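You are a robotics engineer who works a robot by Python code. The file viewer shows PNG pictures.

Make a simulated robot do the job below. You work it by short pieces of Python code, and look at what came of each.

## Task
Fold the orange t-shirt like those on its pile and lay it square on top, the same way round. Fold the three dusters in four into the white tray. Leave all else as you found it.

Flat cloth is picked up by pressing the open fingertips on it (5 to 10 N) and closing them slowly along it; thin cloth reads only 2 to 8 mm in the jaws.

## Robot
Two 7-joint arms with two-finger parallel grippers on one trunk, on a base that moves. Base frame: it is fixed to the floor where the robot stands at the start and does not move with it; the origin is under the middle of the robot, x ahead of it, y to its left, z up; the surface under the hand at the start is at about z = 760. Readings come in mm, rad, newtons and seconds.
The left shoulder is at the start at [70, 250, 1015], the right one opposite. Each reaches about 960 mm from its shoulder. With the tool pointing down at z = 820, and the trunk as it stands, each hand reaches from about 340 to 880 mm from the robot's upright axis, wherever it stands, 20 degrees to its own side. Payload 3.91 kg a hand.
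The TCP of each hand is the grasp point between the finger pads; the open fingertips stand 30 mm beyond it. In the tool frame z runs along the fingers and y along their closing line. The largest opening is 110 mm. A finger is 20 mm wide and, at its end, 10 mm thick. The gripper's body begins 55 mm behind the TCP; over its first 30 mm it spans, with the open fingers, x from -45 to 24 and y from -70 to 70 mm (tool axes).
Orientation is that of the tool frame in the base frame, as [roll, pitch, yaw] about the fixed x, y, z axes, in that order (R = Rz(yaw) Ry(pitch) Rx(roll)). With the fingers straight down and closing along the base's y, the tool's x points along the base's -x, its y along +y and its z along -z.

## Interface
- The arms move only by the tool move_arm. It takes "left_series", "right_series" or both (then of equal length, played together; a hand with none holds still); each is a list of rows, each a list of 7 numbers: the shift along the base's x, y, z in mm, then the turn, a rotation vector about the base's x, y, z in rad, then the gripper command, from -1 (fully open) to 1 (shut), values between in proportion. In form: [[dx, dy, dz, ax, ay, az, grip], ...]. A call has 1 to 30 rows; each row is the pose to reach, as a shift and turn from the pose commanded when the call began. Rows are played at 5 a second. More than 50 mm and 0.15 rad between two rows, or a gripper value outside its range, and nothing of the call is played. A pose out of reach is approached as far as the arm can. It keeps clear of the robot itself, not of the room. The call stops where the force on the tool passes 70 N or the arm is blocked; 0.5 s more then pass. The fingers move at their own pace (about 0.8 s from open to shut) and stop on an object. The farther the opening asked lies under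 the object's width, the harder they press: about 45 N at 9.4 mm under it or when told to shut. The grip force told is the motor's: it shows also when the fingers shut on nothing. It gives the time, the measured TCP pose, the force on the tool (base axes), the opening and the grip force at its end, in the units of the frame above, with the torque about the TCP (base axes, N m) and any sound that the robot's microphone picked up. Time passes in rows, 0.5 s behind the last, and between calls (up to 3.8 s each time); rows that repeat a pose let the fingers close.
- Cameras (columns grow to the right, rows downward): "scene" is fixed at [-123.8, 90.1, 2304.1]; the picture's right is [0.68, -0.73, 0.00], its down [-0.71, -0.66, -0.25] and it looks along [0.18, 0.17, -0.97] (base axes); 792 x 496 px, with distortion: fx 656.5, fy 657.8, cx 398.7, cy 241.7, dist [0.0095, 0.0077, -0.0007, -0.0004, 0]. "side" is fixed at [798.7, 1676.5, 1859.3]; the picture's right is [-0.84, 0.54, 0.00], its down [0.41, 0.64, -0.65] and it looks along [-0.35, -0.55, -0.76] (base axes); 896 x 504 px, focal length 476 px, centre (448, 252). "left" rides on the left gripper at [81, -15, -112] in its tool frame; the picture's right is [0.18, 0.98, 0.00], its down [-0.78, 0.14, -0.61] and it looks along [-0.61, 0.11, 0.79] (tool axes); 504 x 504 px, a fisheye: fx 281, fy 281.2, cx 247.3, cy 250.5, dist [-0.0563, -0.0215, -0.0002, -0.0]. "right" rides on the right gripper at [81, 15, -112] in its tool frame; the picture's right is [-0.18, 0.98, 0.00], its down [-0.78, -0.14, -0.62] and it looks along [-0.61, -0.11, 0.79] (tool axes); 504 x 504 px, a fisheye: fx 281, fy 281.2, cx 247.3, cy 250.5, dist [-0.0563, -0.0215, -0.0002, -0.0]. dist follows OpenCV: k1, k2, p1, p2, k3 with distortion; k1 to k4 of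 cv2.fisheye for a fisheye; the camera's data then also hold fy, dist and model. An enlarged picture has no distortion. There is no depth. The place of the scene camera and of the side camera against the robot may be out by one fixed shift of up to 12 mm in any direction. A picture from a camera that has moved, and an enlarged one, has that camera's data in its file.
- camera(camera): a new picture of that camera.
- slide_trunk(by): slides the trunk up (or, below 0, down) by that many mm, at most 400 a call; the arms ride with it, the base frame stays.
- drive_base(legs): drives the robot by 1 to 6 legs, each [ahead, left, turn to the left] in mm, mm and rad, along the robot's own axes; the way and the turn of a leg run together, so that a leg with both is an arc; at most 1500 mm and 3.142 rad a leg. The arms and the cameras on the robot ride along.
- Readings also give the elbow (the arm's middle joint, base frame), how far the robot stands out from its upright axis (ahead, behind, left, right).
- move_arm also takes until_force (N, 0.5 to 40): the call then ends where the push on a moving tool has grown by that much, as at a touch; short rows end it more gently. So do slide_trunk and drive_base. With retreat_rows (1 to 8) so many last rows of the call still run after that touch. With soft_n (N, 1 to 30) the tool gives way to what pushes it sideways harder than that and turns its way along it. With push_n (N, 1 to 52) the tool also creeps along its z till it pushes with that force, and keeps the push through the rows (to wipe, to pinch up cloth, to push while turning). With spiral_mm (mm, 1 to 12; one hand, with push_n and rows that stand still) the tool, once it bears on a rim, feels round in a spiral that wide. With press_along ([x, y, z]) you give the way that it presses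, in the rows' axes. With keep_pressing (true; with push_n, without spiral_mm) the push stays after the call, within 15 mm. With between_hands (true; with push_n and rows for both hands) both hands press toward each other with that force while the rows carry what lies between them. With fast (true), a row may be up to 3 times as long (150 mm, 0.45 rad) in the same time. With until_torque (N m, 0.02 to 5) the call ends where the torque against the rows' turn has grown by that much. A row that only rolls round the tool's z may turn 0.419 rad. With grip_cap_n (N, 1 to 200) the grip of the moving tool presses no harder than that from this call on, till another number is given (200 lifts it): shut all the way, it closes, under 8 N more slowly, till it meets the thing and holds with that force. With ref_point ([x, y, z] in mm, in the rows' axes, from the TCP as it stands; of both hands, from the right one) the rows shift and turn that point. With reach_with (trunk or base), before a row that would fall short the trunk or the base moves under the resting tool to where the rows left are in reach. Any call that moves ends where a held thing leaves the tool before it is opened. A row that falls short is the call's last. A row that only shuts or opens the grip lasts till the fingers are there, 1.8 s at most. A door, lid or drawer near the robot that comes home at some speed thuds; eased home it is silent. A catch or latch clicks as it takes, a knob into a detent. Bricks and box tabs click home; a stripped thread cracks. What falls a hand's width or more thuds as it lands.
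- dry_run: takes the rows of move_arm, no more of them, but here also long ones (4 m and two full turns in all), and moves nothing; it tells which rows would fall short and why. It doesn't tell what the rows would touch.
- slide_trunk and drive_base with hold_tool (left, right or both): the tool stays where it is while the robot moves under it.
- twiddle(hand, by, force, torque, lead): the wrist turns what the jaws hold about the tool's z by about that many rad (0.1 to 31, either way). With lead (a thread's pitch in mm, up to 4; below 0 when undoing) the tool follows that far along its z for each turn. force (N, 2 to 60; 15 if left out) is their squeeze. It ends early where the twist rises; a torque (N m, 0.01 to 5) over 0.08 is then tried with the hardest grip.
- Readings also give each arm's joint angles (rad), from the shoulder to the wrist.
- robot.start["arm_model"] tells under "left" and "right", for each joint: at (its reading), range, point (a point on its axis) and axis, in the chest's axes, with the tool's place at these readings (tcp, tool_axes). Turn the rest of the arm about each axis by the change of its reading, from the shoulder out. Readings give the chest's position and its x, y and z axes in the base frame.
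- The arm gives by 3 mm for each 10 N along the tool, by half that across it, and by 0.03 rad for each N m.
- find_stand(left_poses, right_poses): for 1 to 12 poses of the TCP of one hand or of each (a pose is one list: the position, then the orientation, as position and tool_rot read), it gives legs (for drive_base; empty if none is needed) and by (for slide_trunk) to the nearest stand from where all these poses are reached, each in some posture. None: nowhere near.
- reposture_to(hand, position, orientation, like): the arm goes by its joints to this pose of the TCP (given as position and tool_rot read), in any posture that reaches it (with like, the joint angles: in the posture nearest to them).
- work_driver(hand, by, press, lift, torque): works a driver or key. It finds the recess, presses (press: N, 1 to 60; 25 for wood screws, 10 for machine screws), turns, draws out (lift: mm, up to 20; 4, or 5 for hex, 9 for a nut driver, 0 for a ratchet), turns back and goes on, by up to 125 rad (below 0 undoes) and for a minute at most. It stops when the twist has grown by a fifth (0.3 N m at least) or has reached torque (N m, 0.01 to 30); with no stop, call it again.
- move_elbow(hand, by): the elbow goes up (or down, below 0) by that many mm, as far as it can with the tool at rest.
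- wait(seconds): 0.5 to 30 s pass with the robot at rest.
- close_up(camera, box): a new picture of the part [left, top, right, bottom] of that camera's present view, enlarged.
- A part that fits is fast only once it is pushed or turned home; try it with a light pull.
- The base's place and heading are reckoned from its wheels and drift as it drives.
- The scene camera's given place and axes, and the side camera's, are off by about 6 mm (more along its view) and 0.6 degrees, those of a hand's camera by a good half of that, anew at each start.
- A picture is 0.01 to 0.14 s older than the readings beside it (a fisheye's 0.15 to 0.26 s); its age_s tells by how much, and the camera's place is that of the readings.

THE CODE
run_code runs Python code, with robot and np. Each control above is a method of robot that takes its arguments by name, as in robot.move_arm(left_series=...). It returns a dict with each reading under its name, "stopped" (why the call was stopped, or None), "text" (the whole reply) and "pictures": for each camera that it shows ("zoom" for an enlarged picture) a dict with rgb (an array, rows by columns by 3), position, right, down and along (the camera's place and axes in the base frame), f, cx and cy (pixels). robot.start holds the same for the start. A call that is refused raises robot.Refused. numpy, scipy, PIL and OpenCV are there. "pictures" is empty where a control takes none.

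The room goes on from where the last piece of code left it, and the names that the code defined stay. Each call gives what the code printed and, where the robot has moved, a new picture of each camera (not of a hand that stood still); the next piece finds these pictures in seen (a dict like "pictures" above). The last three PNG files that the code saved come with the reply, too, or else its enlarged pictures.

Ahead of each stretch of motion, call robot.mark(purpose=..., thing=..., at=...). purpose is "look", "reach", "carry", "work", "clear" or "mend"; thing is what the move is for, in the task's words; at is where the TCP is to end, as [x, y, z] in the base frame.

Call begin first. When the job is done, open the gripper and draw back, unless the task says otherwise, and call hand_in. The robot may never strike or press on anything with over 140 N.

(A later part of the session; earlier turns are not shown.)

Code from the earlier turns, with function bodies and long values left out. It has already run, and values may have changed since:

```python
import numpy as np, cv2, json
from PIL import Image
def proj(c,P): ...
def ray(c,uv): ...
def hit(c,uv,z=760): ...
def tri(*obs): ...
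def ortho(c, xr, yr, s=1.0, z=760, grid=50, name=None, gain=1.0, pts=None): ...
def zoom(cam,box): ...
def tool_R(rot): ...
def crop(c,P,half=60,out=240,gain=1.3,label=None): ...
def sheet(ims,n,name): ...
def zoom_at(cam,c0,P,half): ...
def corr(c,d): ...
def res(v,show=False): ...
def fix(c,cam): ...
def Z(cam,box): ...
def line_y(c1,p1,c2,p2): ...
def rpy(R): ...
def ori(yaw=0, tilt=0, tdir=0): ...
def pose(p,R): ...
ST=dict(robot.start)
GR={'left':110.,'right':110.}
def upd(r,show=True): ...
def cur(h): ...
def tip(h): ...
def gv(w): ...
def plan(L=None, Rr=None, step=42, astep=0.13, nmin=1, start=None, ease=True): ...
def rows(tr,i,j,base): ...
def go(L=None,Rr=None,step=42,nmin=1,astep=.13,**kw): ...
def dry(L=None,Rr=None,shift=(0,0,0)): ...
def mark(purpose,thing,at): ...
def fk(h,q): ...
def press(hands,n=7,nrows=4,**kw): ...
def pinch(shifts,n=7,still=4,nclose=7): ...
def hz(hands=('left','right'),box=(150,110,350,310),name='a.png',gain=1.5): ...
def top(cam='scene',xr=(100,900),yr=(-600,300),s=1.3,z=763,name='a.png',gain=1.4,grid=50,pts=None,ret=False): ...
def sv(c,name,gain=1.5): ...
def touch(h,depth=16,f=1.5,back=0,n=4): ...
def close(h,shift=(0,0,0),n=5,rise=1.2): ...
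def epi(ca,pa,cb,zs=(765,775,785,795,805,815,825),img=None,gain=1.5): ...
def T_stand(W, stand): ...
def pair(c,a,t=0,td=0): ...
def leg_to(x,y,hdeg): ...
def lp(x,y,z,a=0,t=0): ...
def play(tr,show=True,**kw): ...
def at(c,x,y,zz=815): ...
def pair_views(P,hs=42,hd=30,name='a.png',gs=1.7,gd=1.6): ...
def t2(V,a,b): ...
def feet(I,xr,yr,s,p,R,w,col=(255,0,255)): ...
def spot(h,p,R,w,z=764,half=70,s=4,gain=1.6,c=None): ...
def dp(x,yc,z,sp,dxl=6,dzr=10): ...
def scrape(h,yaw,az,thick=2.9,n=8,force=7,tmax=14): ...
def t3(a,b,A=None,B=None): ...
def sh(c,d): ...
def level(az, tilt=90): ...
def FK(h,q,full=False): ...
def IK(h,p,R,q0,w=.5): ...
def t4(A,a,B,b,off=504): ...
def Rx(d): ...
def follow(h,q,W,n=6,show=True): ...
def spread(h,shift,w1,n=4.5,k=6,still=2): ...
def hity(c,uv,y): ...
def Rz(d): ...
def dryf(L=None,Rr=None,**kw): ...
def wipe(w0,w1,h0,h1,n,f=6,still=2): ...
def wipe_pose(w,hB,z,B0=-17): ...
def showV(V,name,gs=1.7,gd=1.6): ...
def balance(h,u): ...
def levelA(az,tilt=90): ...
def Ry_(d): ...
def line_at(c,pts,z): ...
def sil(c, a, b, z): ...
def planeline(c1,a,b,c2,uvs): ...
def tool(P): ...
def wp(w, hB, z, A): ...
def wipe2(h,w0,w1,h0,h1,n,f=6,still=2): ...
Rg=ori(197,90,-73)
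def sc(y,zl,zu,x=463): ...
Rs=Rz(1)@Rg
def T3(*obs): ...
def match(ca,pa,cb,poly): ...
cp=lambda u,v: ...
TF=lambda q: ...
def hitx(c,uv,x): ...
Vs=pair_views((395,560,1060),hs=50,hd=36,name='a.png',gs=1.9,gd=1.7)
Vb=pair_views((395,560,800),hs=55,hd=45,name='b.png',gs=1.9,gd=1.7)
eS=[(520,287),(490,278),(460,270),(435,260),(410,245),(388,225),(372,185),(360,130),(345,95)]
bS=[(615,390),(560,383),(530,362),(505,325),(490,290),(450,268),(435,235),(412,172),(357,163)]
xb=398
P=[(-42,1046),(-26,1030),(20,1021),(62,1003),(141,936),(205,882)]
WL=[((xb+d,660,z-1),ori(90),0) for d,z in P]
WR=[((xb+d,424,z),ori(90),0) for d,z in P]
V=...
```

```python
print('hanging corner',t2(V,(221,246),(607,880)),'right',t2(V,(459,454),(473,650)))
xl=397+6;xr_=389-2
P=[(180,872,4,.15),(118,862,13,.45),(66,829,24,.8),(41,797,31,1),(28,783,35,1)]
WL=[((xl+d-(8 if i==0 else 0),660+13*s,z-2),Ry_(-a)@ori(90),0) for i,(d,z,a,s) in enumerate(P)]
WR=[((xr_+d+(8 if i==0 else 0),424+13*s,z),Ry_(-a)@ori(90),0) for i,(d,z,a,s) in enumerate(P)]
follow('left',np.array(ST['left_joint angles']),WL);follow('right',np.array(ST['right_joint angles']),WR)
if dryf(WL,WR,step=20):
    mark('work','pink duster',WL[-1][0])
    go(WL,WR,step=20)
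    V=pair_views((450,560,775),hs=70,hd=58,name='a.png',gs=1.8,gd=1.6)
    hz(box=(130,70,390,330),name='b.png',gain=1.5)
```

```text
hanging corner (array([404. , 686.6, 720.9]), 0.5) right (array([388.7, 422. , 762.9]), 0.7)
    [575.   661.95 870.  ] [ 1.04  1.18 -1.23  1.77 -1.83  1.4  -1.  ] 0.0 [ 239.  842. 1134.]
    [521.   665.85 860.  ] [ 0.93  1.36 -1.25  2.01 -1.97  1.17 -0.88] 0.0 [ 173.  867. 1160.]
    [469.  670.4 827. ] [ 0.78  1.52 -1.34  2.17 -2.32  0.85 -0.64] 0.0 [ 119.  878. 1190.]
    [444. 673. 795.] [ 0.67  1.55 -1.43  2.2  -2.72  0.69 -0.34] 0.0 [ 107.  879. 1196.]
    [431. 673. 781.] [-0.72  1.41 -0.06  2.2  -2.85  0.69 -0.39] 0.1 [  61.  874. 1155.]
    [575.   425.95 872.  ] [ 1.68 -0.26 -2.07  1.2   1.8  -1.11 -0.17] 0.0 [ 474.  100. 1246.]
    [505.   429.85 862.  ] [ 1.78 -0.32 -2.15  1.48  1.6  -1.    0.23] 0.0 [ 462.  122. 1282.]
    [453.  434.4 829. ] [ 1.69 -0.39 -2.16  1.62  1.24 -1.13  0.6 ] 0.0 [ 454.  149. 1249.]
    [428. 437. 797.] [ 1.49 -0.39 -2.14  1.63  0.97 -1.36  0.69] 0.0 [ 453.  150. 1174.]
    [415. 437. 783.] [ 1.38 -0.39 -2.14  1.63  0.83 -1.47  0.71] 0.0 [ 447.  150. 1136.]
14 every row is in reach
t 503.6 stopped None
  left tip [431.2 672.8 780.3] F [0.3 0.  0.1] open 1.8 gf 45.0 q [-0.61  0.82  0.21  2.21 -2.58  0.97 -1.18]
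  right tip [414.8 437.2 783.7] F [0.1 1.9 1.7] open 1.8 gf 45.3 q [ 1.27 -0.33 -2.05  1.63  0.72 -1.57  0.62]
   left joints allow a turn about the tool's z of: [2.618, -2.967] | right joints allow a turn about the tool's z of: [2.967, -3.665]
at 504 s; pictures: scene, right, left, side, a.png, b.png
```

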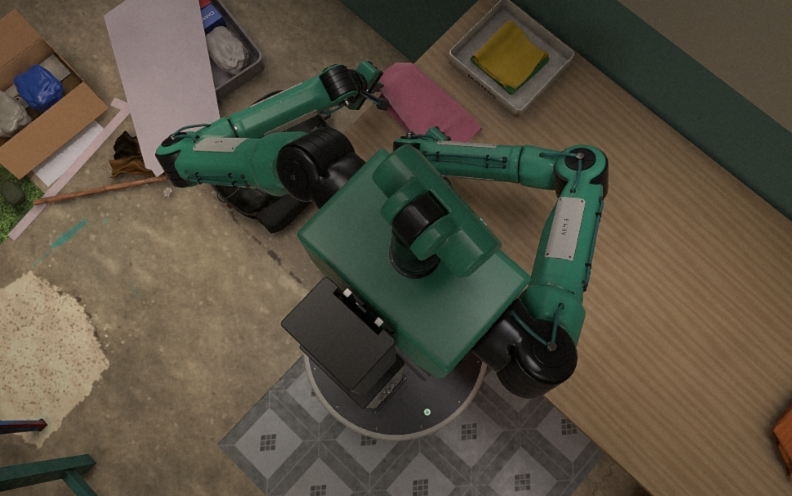

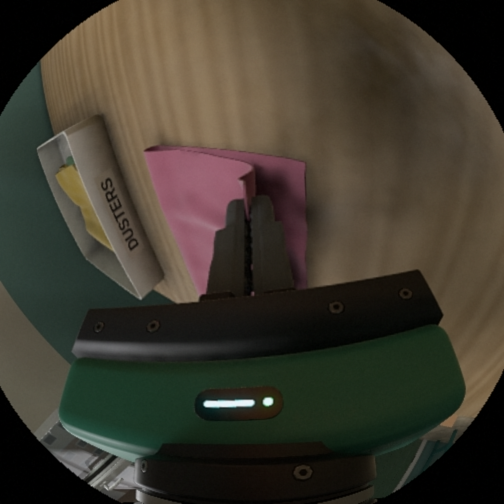

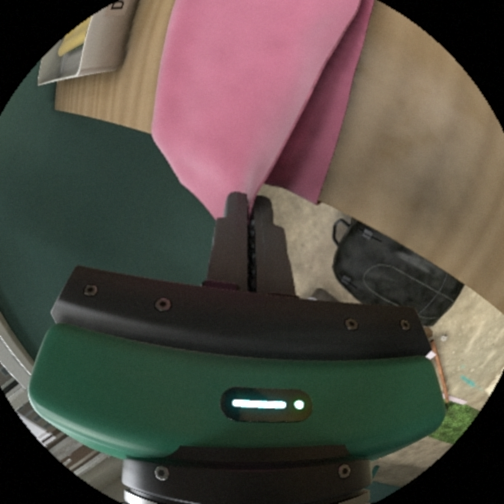

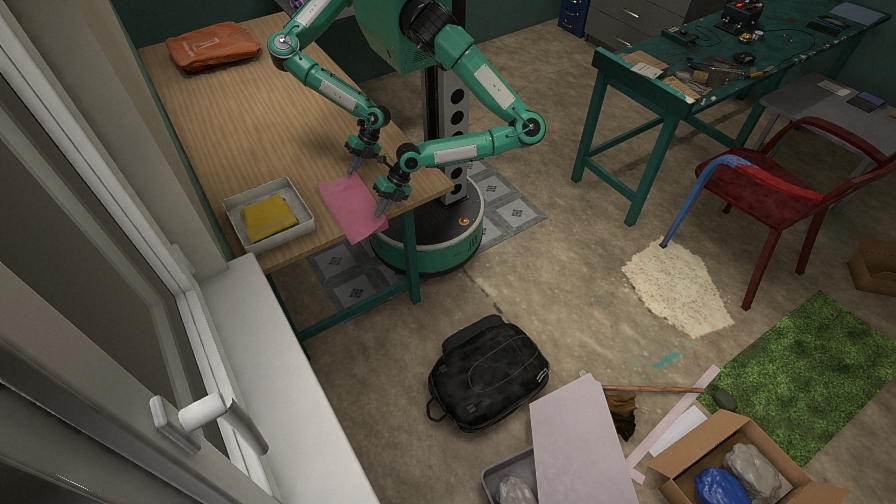

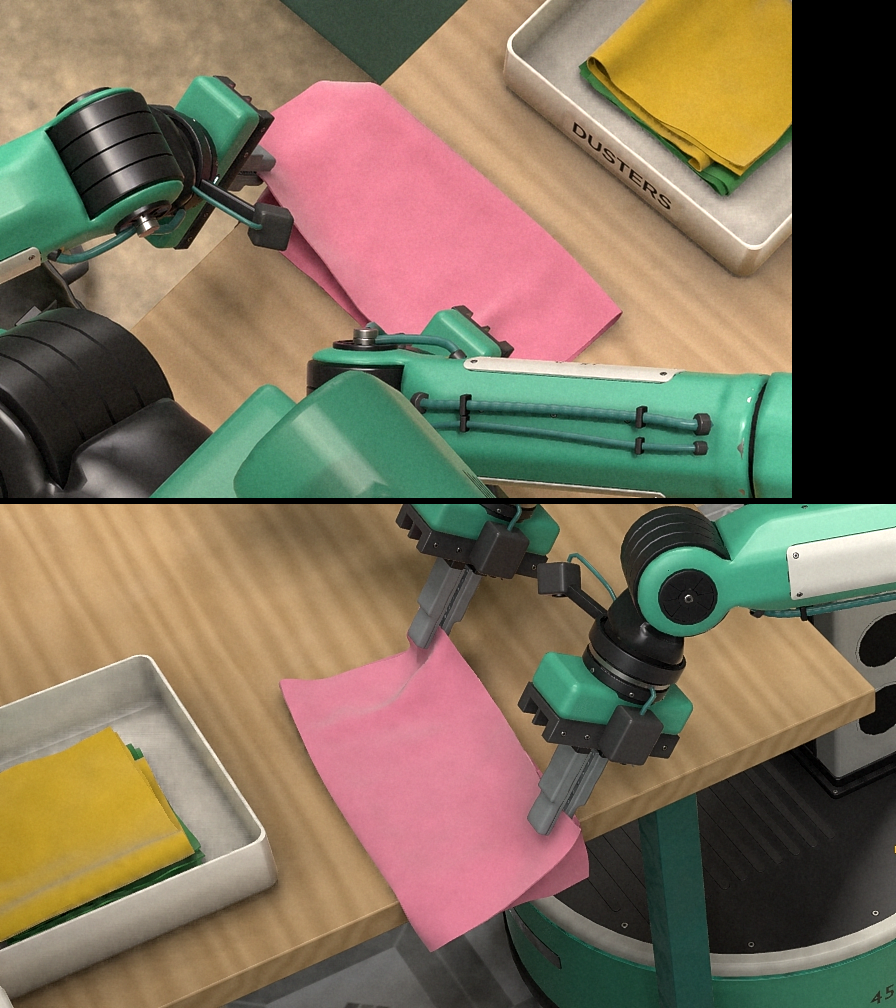

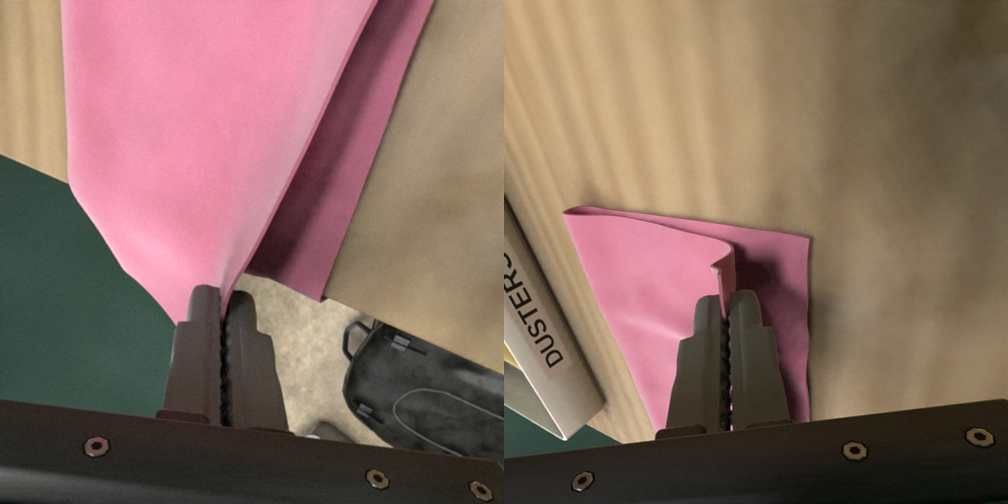

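```python
for n,q in [('foldR',(621,312)),('foldM',(500,197)),('foldL',(385,90))]:print(n,hit(V[0],q,765).round(1))
print('low edge',hit(V[0],(285,255),762).round(1),hit(V[0],(345,315),762).round(1))
cr=zoom('right',[130,110,340,320]);cl=zoom('left',[150,70,380,300])
I1=ortho(cr,(360,570),(380,560),2.4,763,25,None,1.5);I2=ortho(cl,(360,570),(540,720),2.4,761,25,None,1.3)
sheet([I2,I1],2,'a.png')
sheet([Image.fromarray(np.clip(c['rgb']*1.5,0,255).astype(np.uint8)) for c in(cl,cr)],2,'b.png')
```

```text
foldR [528.5 414.7 765. ]
foldM [535.9 538.4 765. ]
foldL [541.6 657.8 765. ]
low edge [396.7 621.4 762. ] [392.3 557.8 762. ]
at 504 s; pictures: a.png, b.png
```

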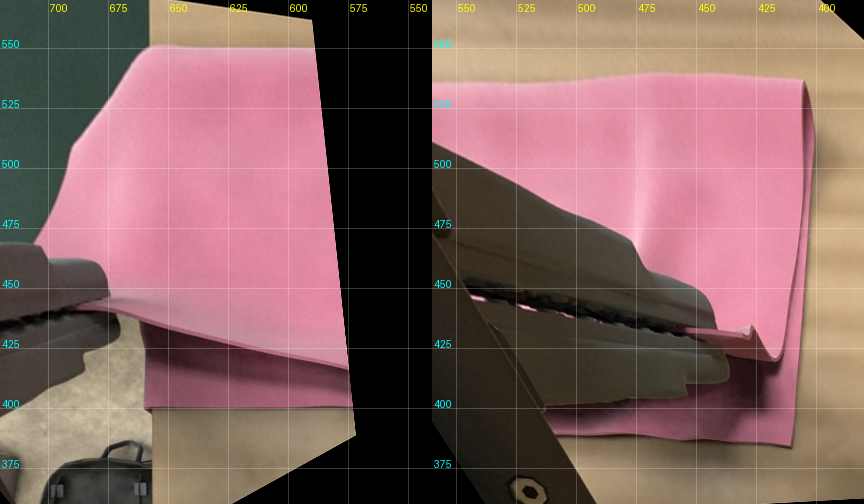

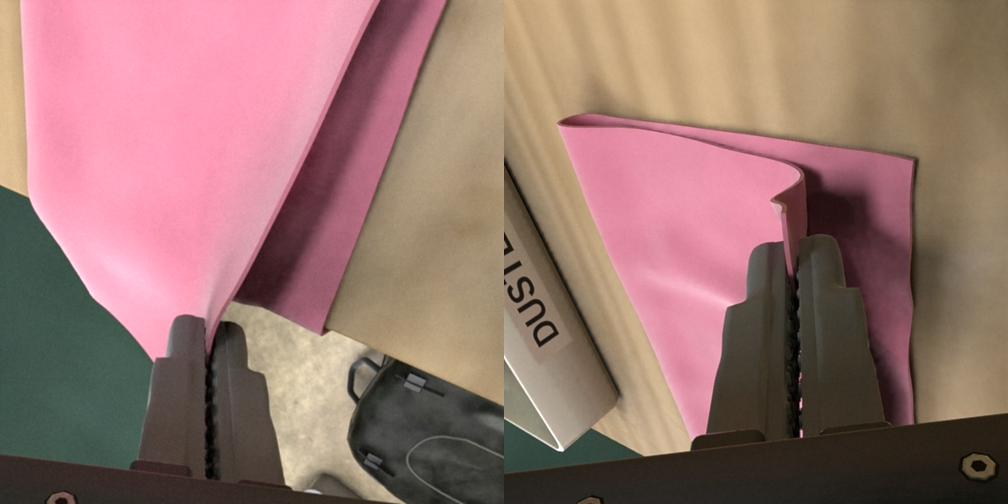

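```python
Rt=Ry_(-35)@ori(90);zf=Rt[:,2]
pl=np.array([424,672,772.]);pr=np.array([409,435,776.5])
WL0=[(pl,Rt,0)];WR0=[(pr,Rt,0)]
WL=[(pl-zf*16+[-3,0,-1],Rt,14),(pl-zf*36+[-3,3,2],Ry_(-30)@ori(90),16),((408,700,828),ori(120,22,-35),30),((425,742,808),ori(165,55,-68),55)]
WR=[(pr-zf*16+[-3,0,-1],Rt,14),(pr-zf*36+[-3,0,2],Ry_(-30)@ori(90),16),((385,385,850),Ry_(-15)@ori(85),25),((395,280,900),ori(75),36)]
ok=dryf(WL0+WL,WR0+WR,step=25)
print(dryf(WL0+WL+[((442,728,745),Rg,70),((464,655,750),Rg,70)],None))
follow('left',np.array(ST['left_joint angles']),WL+[((442,728,745),Rg,70),((464,655,750),Rg,70)])
```

```text
20 every row is in reach
30 every row is in reach
True
    [411.82277702 672.         784.10643271] [-0.68  0.81  0.25  2.23 -2.58  0.95 -1.19] 0.0 [-70. 772. 993.]
    [400.35124829 675.         803.48947359] [-0.7   0.88  0.31  2.28 -2.49  1.07 -1.16] 0.0 [ -62.  789. 1012.]
    [408. 700. 828.] [-0.56  0.91  0.44  2.12 -1.99  1.33 -0.87] 0.0 [ -25.  799. 1004.]
    [425. 742. 808.] [-0.33  0.79  0.46  1.54 -1.34  1.54 -0.63] 0.0 [ 15. 769. 951.]
    [442. 728. 745.] [ 0.04  0.65  0.25  0.84 -1.03  1.89 -0.42] 0.0 [118. 726. 903.]
    [464. 655. 750.] [-0.03  0.56  0.25  1.08 -1.05  1.74 -0.32] 0.0 [ 97. 696. 880.]
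at 504 s; pictures: scene, side
```

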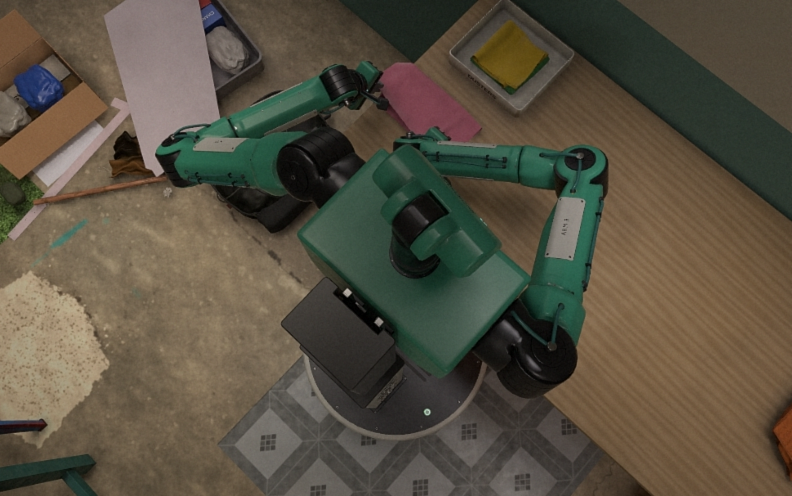

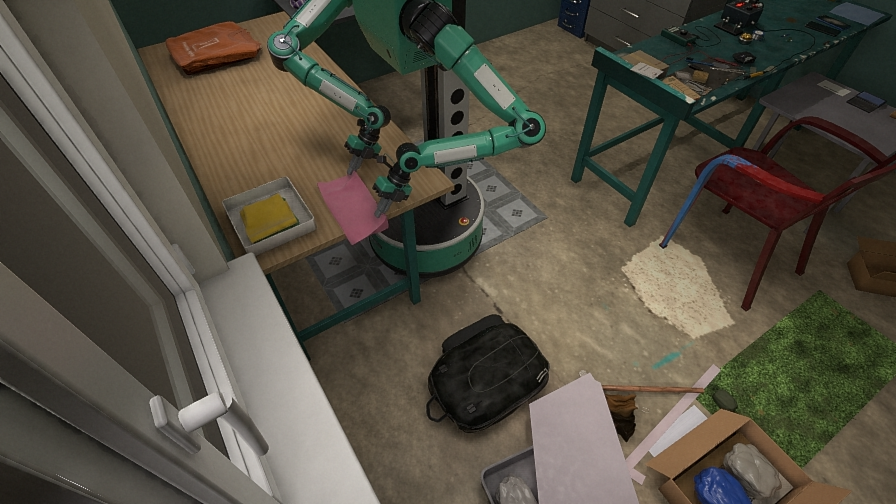

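```python
mark('work','pink duster',pl)
go(WL0,WR0,nmin=2)
mark('clear','pink duster',WL[-1][0])
g=gv(14);upd(robot.move_arm(left_series=[[0,0,0,0,0,0,g]],right_series=[[0,0,0,0,0,0,g]]),False);GR['left']=GR['right']=14
go(WL,WR,step=20)
V=pair_views((465,570,765),hs=62,hd=52,name='a.png',gs=1.7,gd=1.6)
top('scene',(340,600),(380,740),2.4,764,'b.png',1.5,25)
cl=zoom('left',[110,40,390,320]);sv(cl,'c.png',1.3)
```

```text
t 504.5 stopped None
  left tip [423.9 672.2 772.8] F [-0.1 -0.2  0. ] open 1.8 gf 45.0 q [-0.64  0.81  0.21  2.2  -2.6   0.95 -1.18]
  right tip [408.8 434.1 776.3] F [-0.2  2.1  1.7] open 1.8 gf 44.6 q [ 1.2  -0.31 -2.03  1.64  0.66 -1.61  0.6 ]
   left joints allow a turn about the tool's z of: [2.443, -2.967] | right joints allow a turn about the tool's z of: [2.793, -3.665]
t 509.6 stopped None
  left tip [424.8 741.4 808.7] F [0.2 0.2 0.5] open 54.7 gf 0.1 q [-0.34  0.79  0.47  1.56 -1.34  1.53 -0.62]
  right tip [395.3 280.1 900.4] F [-0.4  1.9  0.4] open 36.7 gf 0.1 q [ 1.25  0.21 -1.55  2.05  1.26 -1.67  0.52]
   left joints allow a turn about the tool's z of: [2.269, -4.887] | right joints allow a turn about the tool's z of: [2.618, -3.491]
at 510 s; pictures: scene, right, left, side, a.png, b.png, c.png
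```

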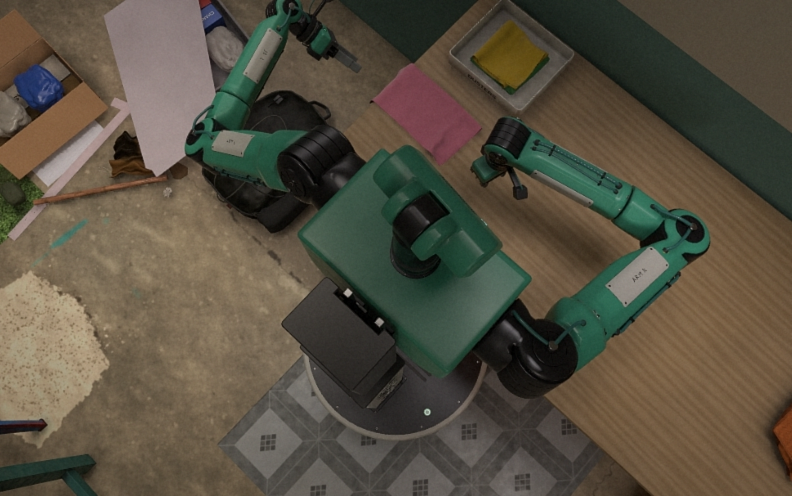

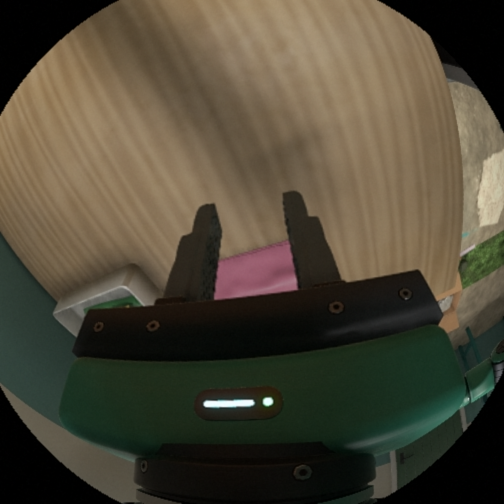

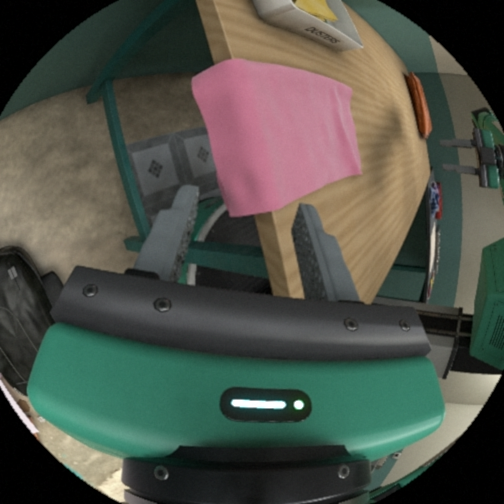

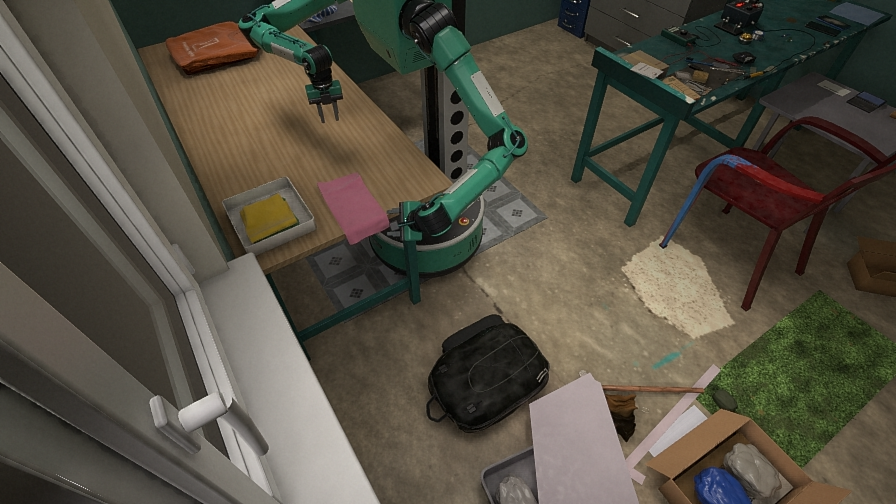

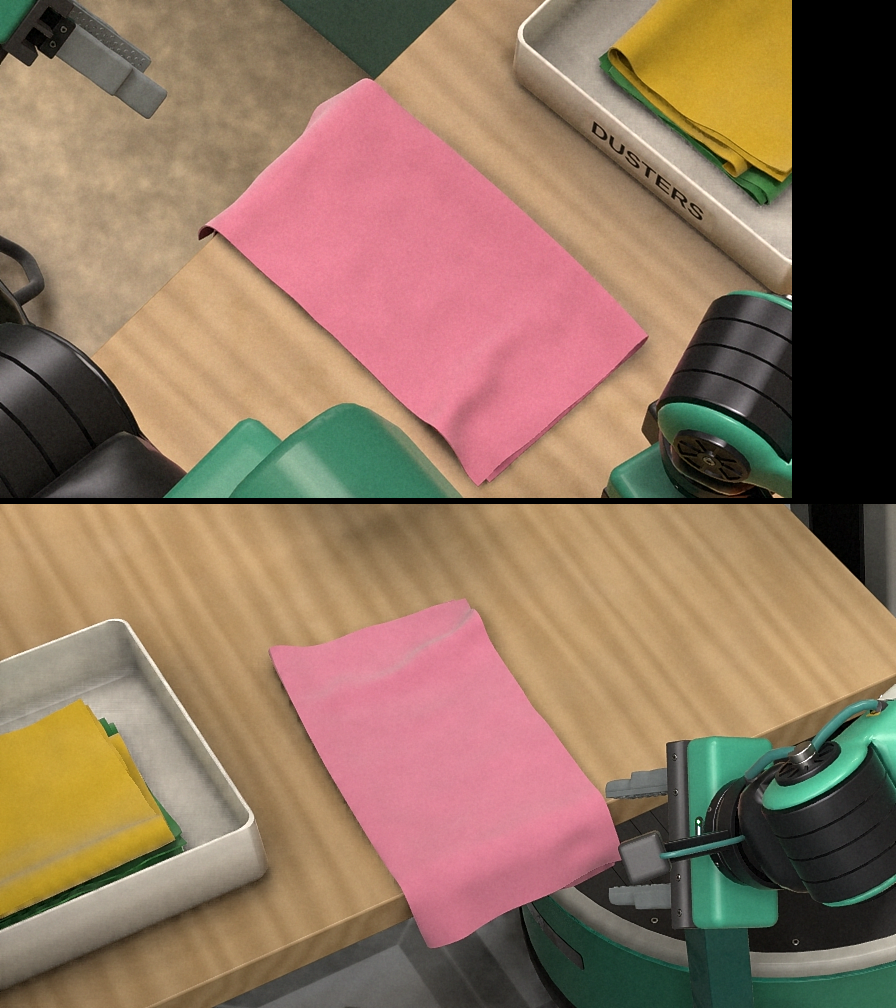

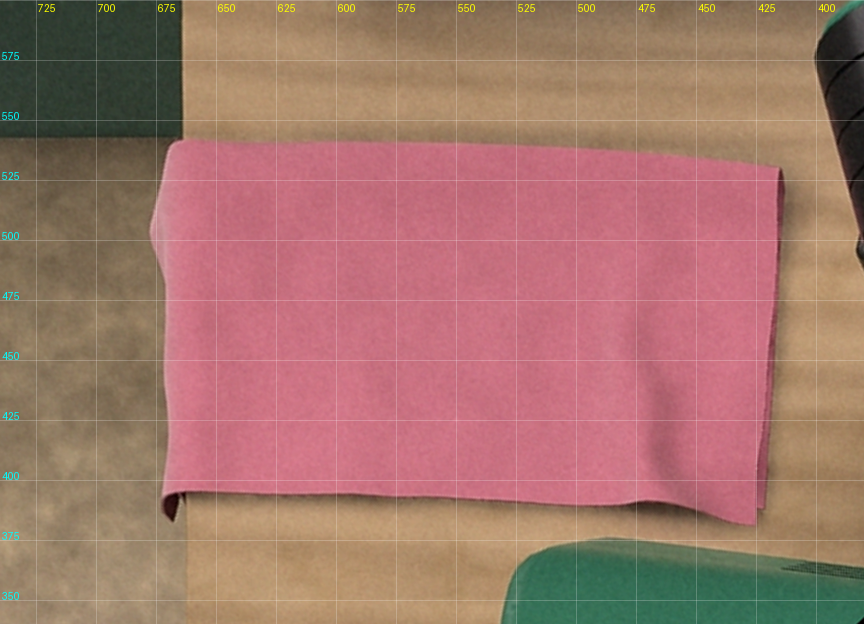

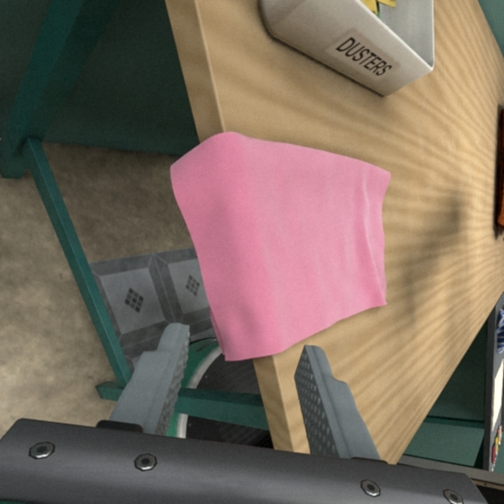

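```python
print('fold corner',t4(cl,(172,168),V[1],(431,947)),'free corner',t4(cl,(226,360),V[1],(620,860)))
eS=[(431,443),(470,432),(520,405),(560,385),(620,356)]
for q in [(180,210),(192,245),(203,280),(214,320)]:print(match(cl,q,V[1],eS))
print('edge x told',hity(cl,(225,132),660).round(1),hity(cl,(275,354),660).round(1), hit(cl,(232,133),762).round(1),hit(cl,(283,352),762).round(1))
print(Rg.round(3))
```

```text
fold corner (array([541.6, 692.8, 737.1]), 1.8) free corner (array([421.5, 734.5, 786.9]), 1.1)
(array([516.3, 697.1, 737.7]), 0.73, array([470., 432.]))
(array([498.2, 677.1, 717.3]), 0.0, array([487., 423.]))
(array([471.8, 672.8, 714.9]), 0.03, array([520., 405.]))
(array([437. , 656.6, 698.1]), 0.03, array([558., 386.]))
edge x told [556.9 660.  758. ] [403.2 660.  763.5] [554.9 657.9 762. ] [401.  646.9 762. ]
[[ 0.956  0.     0.292]
 [ 0.292 -0.    -0.956]
 [-0.     1.    -0.   ]]
at 510 s; pictures: none, as the robot has not moved
```

```python
print('free corner',T3((cl,(226,360)),(V[0],(203,238))),t2(V,(203,238),(620,860)))
X=468
W=[((444,735,745),Rg,84),((460,690,741),Rg,86),((X,655,742),Rg,86),sc(653,727,787,X),sc(659,730.5,786,X),sc(668,732,784,X),sc(673,738,782,X),sc(678,747,779,X),sc(680,758,774,X)]
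if dryf(W,None,step=16):
    mark('reach','pink duster',W[-1][0])
    go(W[:3],None,step=26)
    go(W[3:],None,step=7)
    V=pair_views((470,680,760),hs=36,hd=30,name='a.png',gs=1.7,gd=1.6)
    cl=zoom('left',[150,90,350,290]);sv(cl,'c.png',1.3)
```

```text
free corner (array([401.6, 680. , 724.1]), array([3.6, 3.6])) (array([398.2, 680.2, 726.3]), 0.8)
20 every row is in reach
t 512.8 stopped None
  left tip [468.  654.7 741.8] F [-0.1  0.1  0.5] open 86.0 gf 0.2 q [-0.03  0.61  0.14  1.06 -0.96  1.7  -0.37]
  right tip [395.2 280.4 900.3] F [-0.3  1.8  0.4] open 36.7 gf 0.1 q [ 1.25  0.21 -1.55  2.05  1.26 -1.67  0.52]
   left joints allow a turn about the tool's z of: [2.618, -3.665]
t 514.7 stopped None
  left tip [467.9 680.5 765.6] F [ 0.2 -0.4  0.5] open 15.8 gf 0.1 q [-0.03  0.66  0.17  1.06 -0.92  1.72 -0.33]
  right tip [395.2 280.3 900.3] F [-0.4  1.8  0.7] open 36.7 gf 0.1 q [ 1.25  0.21 -1.55  2.05  1.26 -1.67  0.52]
   left joints allow a turn about the tool's z of: [2.793, -3.665]
at 515 s; pictures: scene, left, side, a.png, c.png
```

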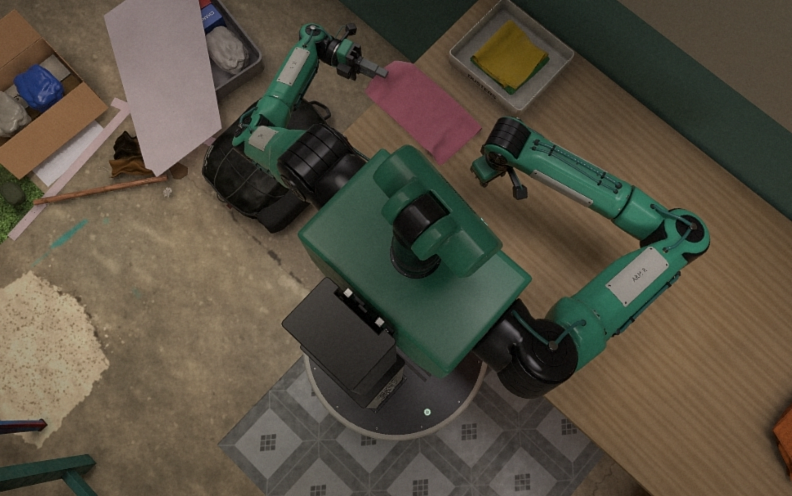

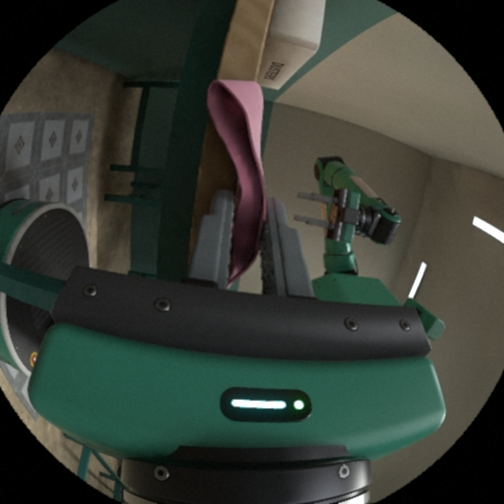

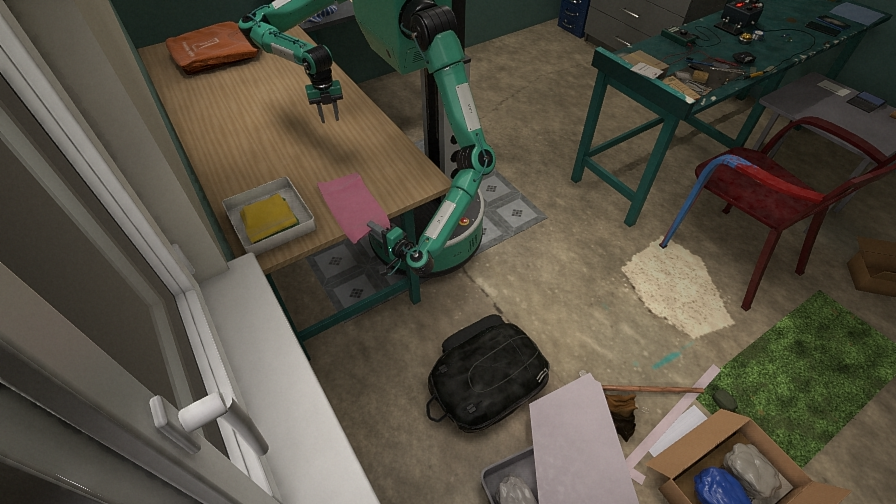

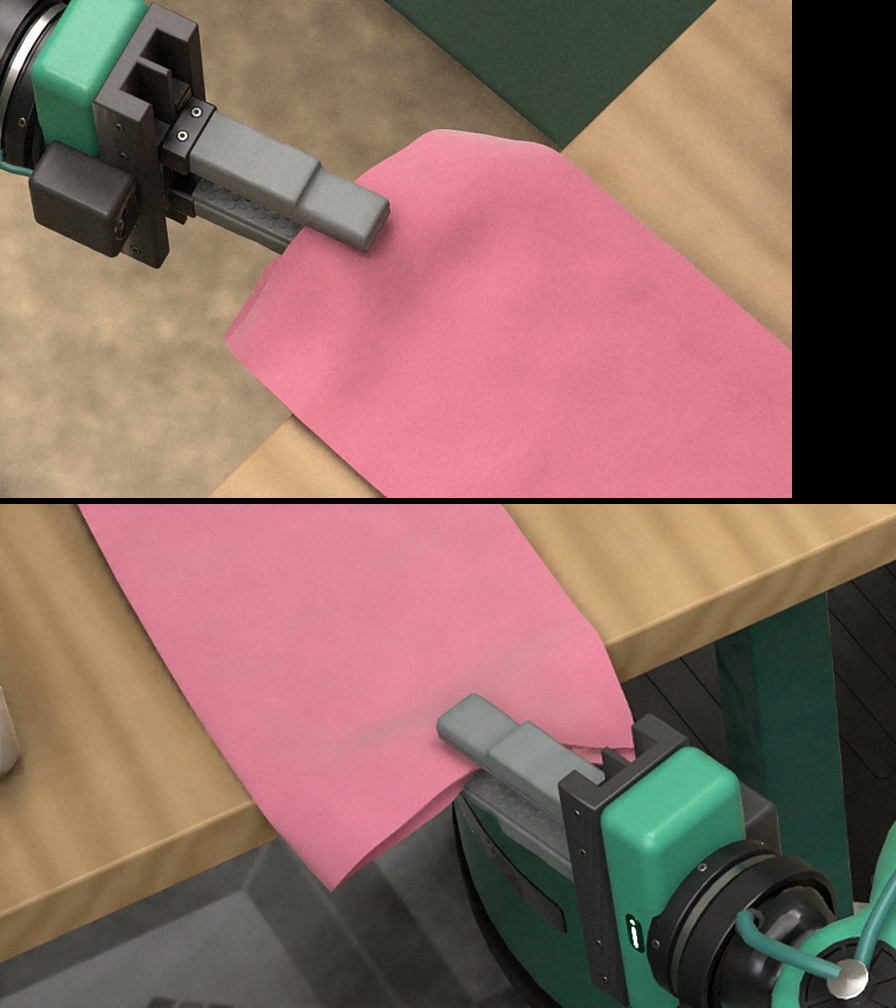

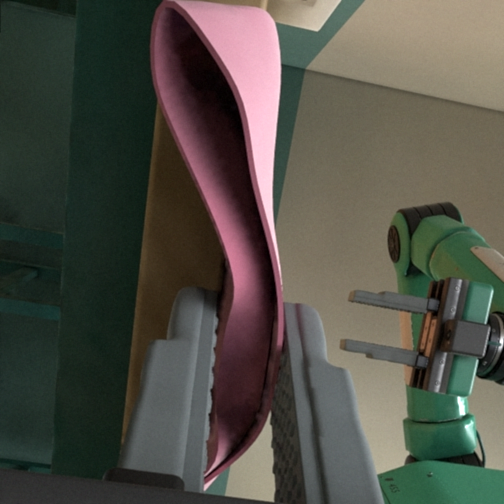

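```python
r=close('left',n=2,rise=0)
W=[((467,660,830),Rx(22)@Rs,0),((466,594,915),Rx(52)@Rs,0),((466,512,1005),Rx(78)@Rs,0),((495,487,1082),Rx(88)@Rs,0),((605,520,1112),Rx(90)@Rs,0),((720,556,1104),Rx(90)@Rs,0)]
follow('left',np.array(ST['left_joint angles']),W)
if ST['left_opening']>1.5 and dryf(W,None,step=30):
    mark('carry','pink duster',W[-1][0])
    go(W,None,step=30)
    V=pair_views((720,540,930),hs=85,hd=80,name='a.png',gs=1.7,gd=1.6)
    cl=zoom('left',[130,50,370,290]);sv(cl,'c.png',1.3)
```

```text
t 516.1 stopped None
  left tip [468.3 680.9 765.6] F [ 0.  -0.2  0.2] open 9.0 gf 44.9 q [-0.03  0.66  0.17  1.06 -0.92  1.72 -0.34]
  right tip [395.2 280.3 900.3] F [-0.5  1.7  0.8] open 36.7 gf 0.1 q [ 1.25  0.21 -1.55  2.05  1.26 -1.67  0.52]
   left joints allow a turn about the tool's z of: [2.793, -3.665]
    [467. 660. 830.] [-0.24  0.79  0.26  1.56 -1.11  1.42 -0.13] 0.0 [ 41. 767. 943.]
    [466. 594. 915.] [-0.29  1.03  0.26  2.1  -1.55  1.23  0.4 ] 0.0 [  47.  825. 1019.]
    [ 466.  512. 1005.] [ 0.48  1.02 -0.31  2.4  -1.91  1.72  0.97] 0.0 [ 202.  817. 1036.]
    [ 495.  487. 1082.] [ 1.    0.89 -0.63  2.32 -1.84  2.    1.12] 0.0 [ 314.  783. 1088.]
    [ 605.  520. 1112.] [ 1.14  0.82 -0.7   1.96 -1.95  1.98  0.84] 0.0 [ 351.  763. 1113.]
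    [ 720.  556. 1104.] [ 1.23  0.72 -0.78  1.56 -2.07  1.85  0.57] 0.0 [ 385.  733. 1128.]
28 every row is in reach
t 522.8 stopped None
  left tip [ 720.6  554.8 1104.9] F [ 0.1  0.2 -0.2] open 2.9 gf 45.0 q [ 1.4   0.81 -1.05  1.57 -1.9   1.72  0.64]
  right tip [395.2 280.3 900.3] F [-0.2  2.1  0.4] open 36.7 gf 0.0 q [ 1.25  0.21 -1.55  2.05  1.26 -1.67  0.52]
   left joints allow a turn about the tool's z of: [3.665, -2.443]
at 524 s; pictures: scene, left, side, a.png, c.png
```

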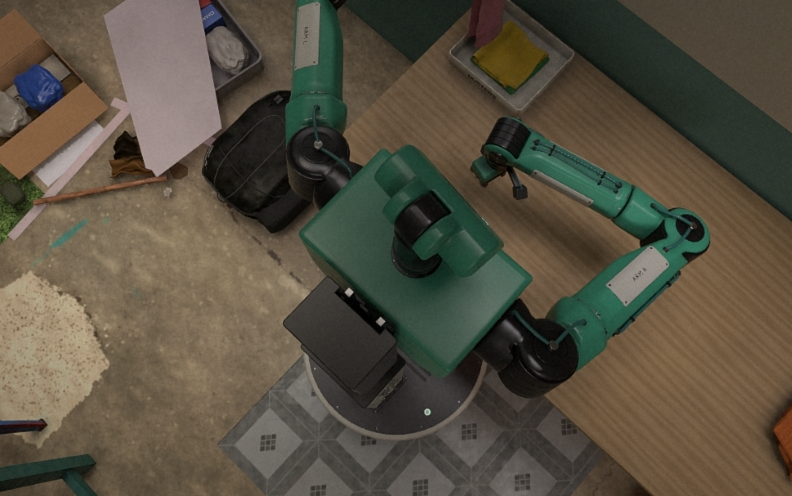

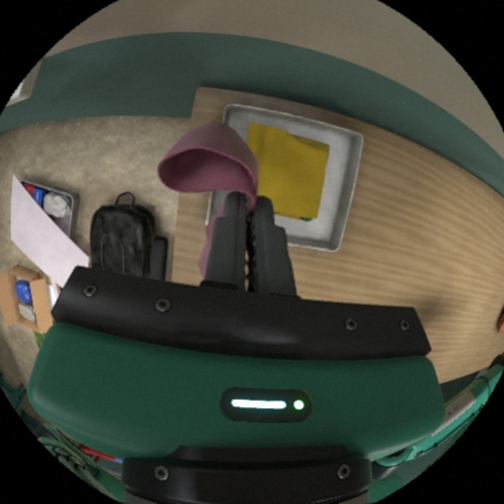

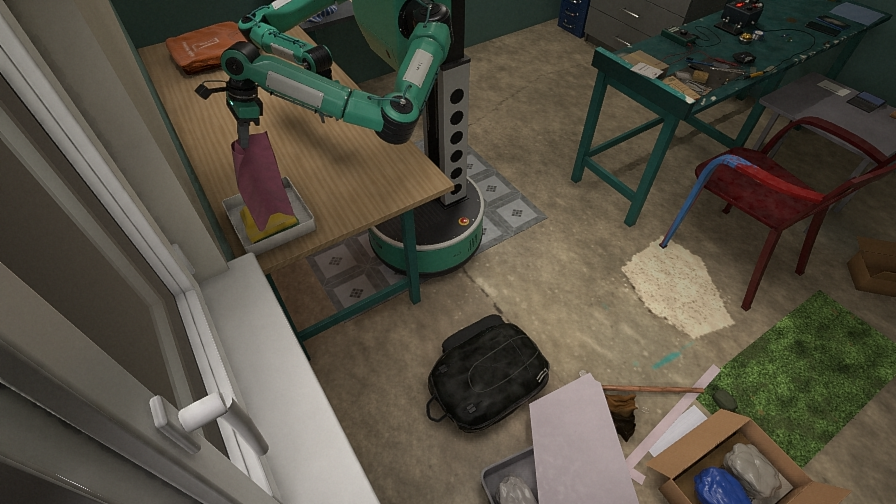

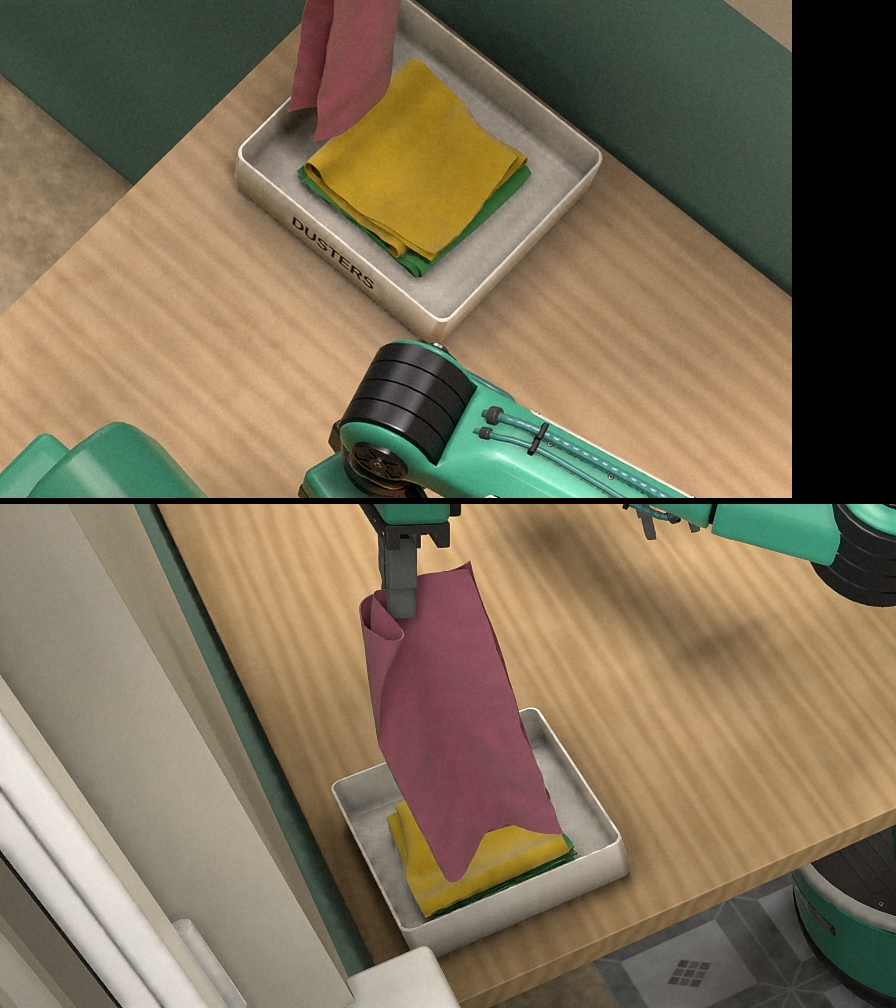

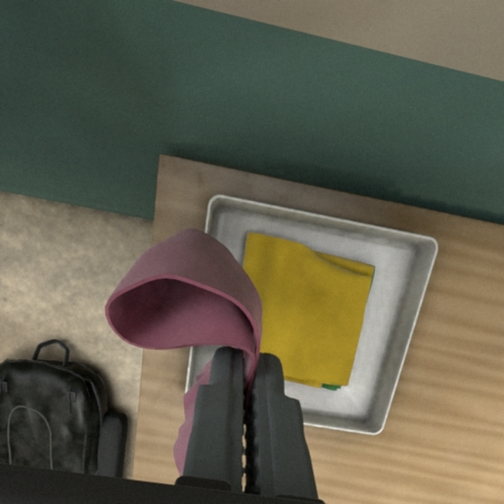

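```python
Vt=pair_views((710,565,860),hs=32,hd=32,name='a.png',gs=1.8,gd=1.7)
Vu=pair_views((720,565,1080),hs=32,hd=32,name='b.png',gs=1.8,gd=1.7)
cr=robot.camera(camera='right')['pictures']['right'];print(proj(cr,np.array([710,565,860.])))
```

```text
[157.61998954 393.2917769 ]
at 525 s; pictures: a.png, b.png
```

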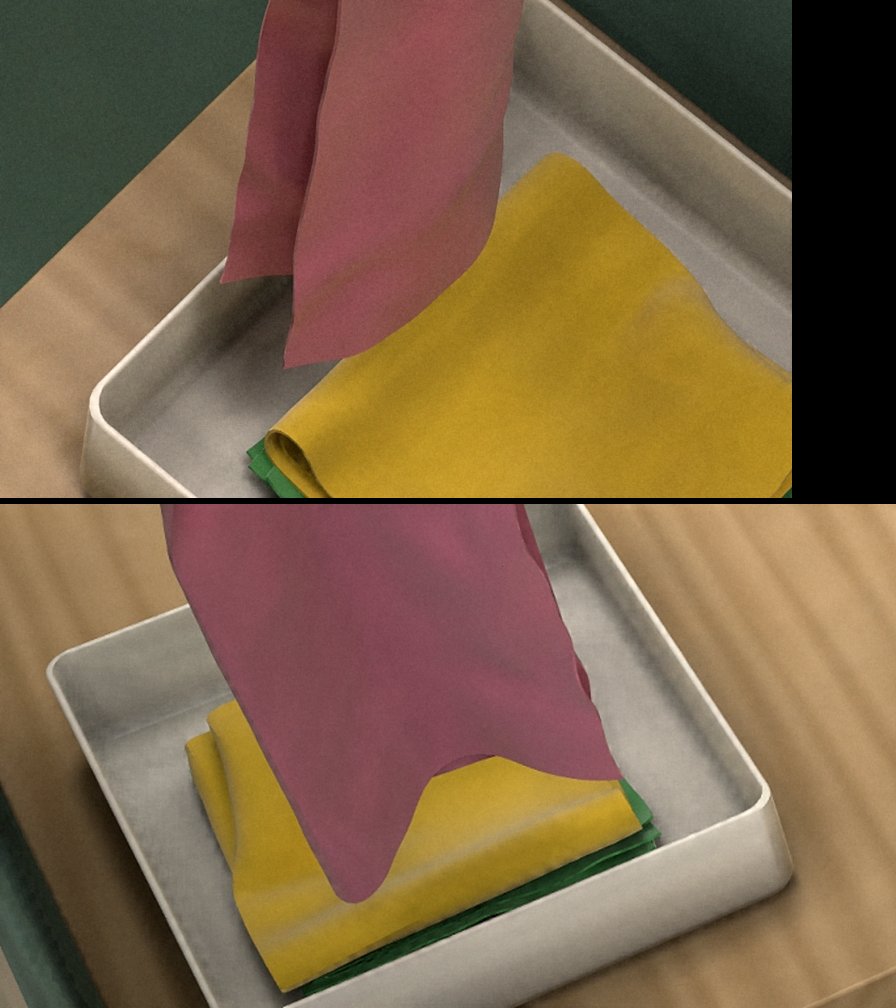

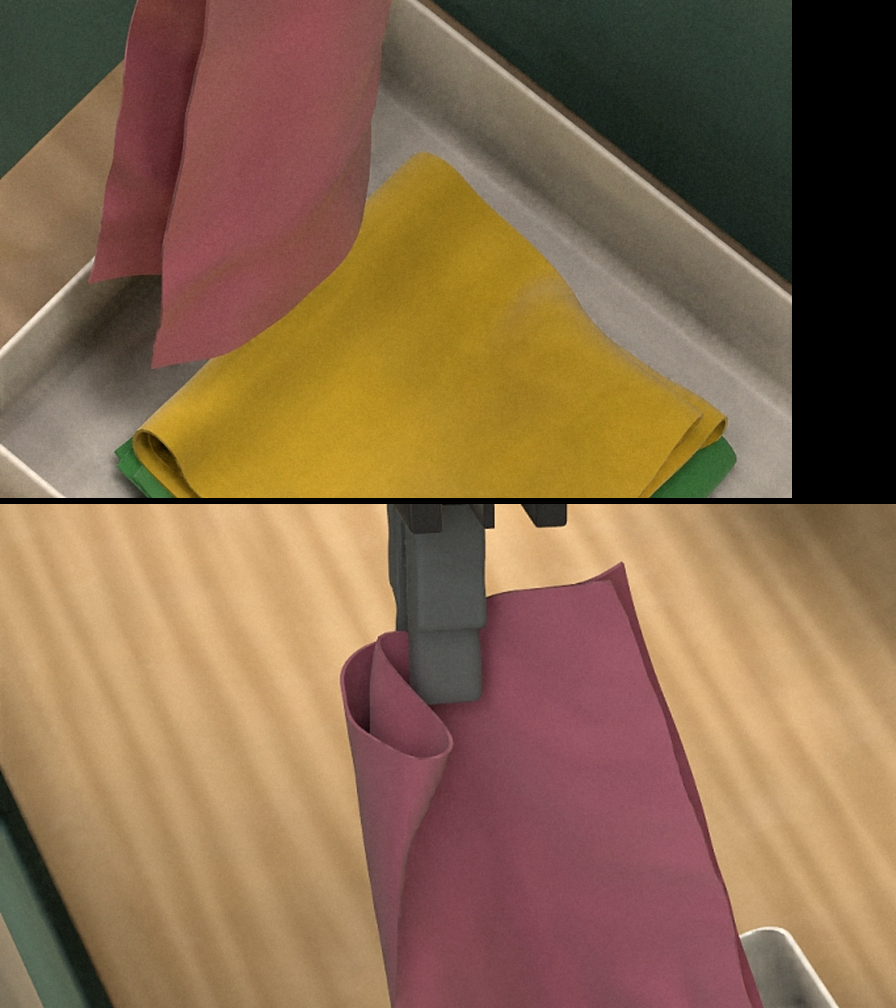

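```python
print('outer free',t2(Vt,(221,283),(622,779)),'inner free',t2(Vt,(285,367),(590,698)))
eS=[(590,194),(545,230),(495,252),(460,262),(432,274),(410,330),(385,385),(355,399),(335,388),(290,290),(240,190)]
for q in [(350,357),(400,328),(450,290),(485,250),(498,190),(505,120),(515,50)]:print(q,match(Vt[0],q,Vt[1],eS))
def hitz(c,uv,z):return hit(c,uv,z).round(1)
for z in (820,835,850):print('fold corner',hitz(Vt[1],(355,399),z),proj(Vt[0],hitz(Vt[1],(355,399),z)).round(),'mid',hitz(Vt[1],(460,262),z))
print('yellow',t2(Vt,(268,432),(640,829)),t2(Vt,(556,153),(283,988)))
print('y2',T3((Vu[0],(702,412)),(Vt[1],(208,214))),T3((Vu[0],(725,418)),(Vt[1],(186,241))))
print('top nose',T3((cl,(108,315)),(Vu[1],(448,248))))
```

```text
outer free (array([655.5, 589.5, 841. ]), 0.8) inner free (array([647.7, 551.3, 847.4]), 4.6)
(350, 357) (array([665.2, 543.1, 837.3]), 0.01, array([558., 220.]))
(400, 328) (array([687.1, 540.1, 831.5]), 0.13, array([505., 247.]))
(450, 290) (array([709.1, 537.6, 830.8]), 0.01, array([448., 267.]))
(485, 250) (array([745.4, 548.1, 800.3]), 0.01, array([389., 376.]))
(498, 190) (array([761.5, 557.8, 806.6]), 0.02, array([352., 397.]))
(505, 120) (array([765.7, 564. , 835.6]), 0.22, array([322., 359.]))
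(515, 50) (array([766.2, 567.4, 869.7]), 0.08, array([296., 302.]))
fold corner [761.4 573.6 820. ] [468. 138.] mid [703.2 525.4 820. ]
fold corner [762.1 589.6 835. ] [439.  80.] mid [704.8 542.  835. ]
fold corner [762.8 605.5 850. ] [410.  22.] mid [706.3 558.7 850. ]
yellow (array([652.5, 560.3, 786.3]), 0.6) (array([798.4, 560.7, 782.4]), 1.3)
y2 (array([777. , 424.9, 802.7]), array([0.2, 0.2])) (array([788.5, 420.6, 790.1]), array([0.1, 0.1]))
top nose (array([ 731. ,  608.6, 1111.9]), array([6.9, 6.9]))
at 525 s; pictures: none, as the robot has not moved
```

```python
P=[(558,1078,90),(557,1054,91),(536,1041,96),(500,1024,103),(432,964,114),(380,914,121)]
W=[((724,y,z),Rx(a)@Rs,0) for y,z,a in P]
if dryf(W,None,step=18):
    mark('work','pink duster',W[-1][0])
    go(W,None,step=18)
    V=pair_views((725,470,830),hs=62,hd=48,name='a.png',gs=1.7,gd=1.6)
    cl=zoom('left',[110,40,350,280]);sv(cl,'c.png',1.3)
```

```text
19 every row is in reach
t 529.6 stopped None
  left tip [723.5 381.6 913.2] F [-0.1 -0.2  0.1] open 2.9 gf 45.3 q [ 1.37  0.33 -1.59  1.42 -2.29  1.78  0.98]
  right tip [395.2 279.8 900.3] F [-0.5  2.1  0.6] open 36.7 gf 0.0 q [ 1.25  0.21 -1.55  2.05  1.26 -1.67  0.52]
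   left joints allow a turn about the tool's z of: [4.189, -2.269]
at 530 s; pictures: scene, left, side, a.png, c.png
```

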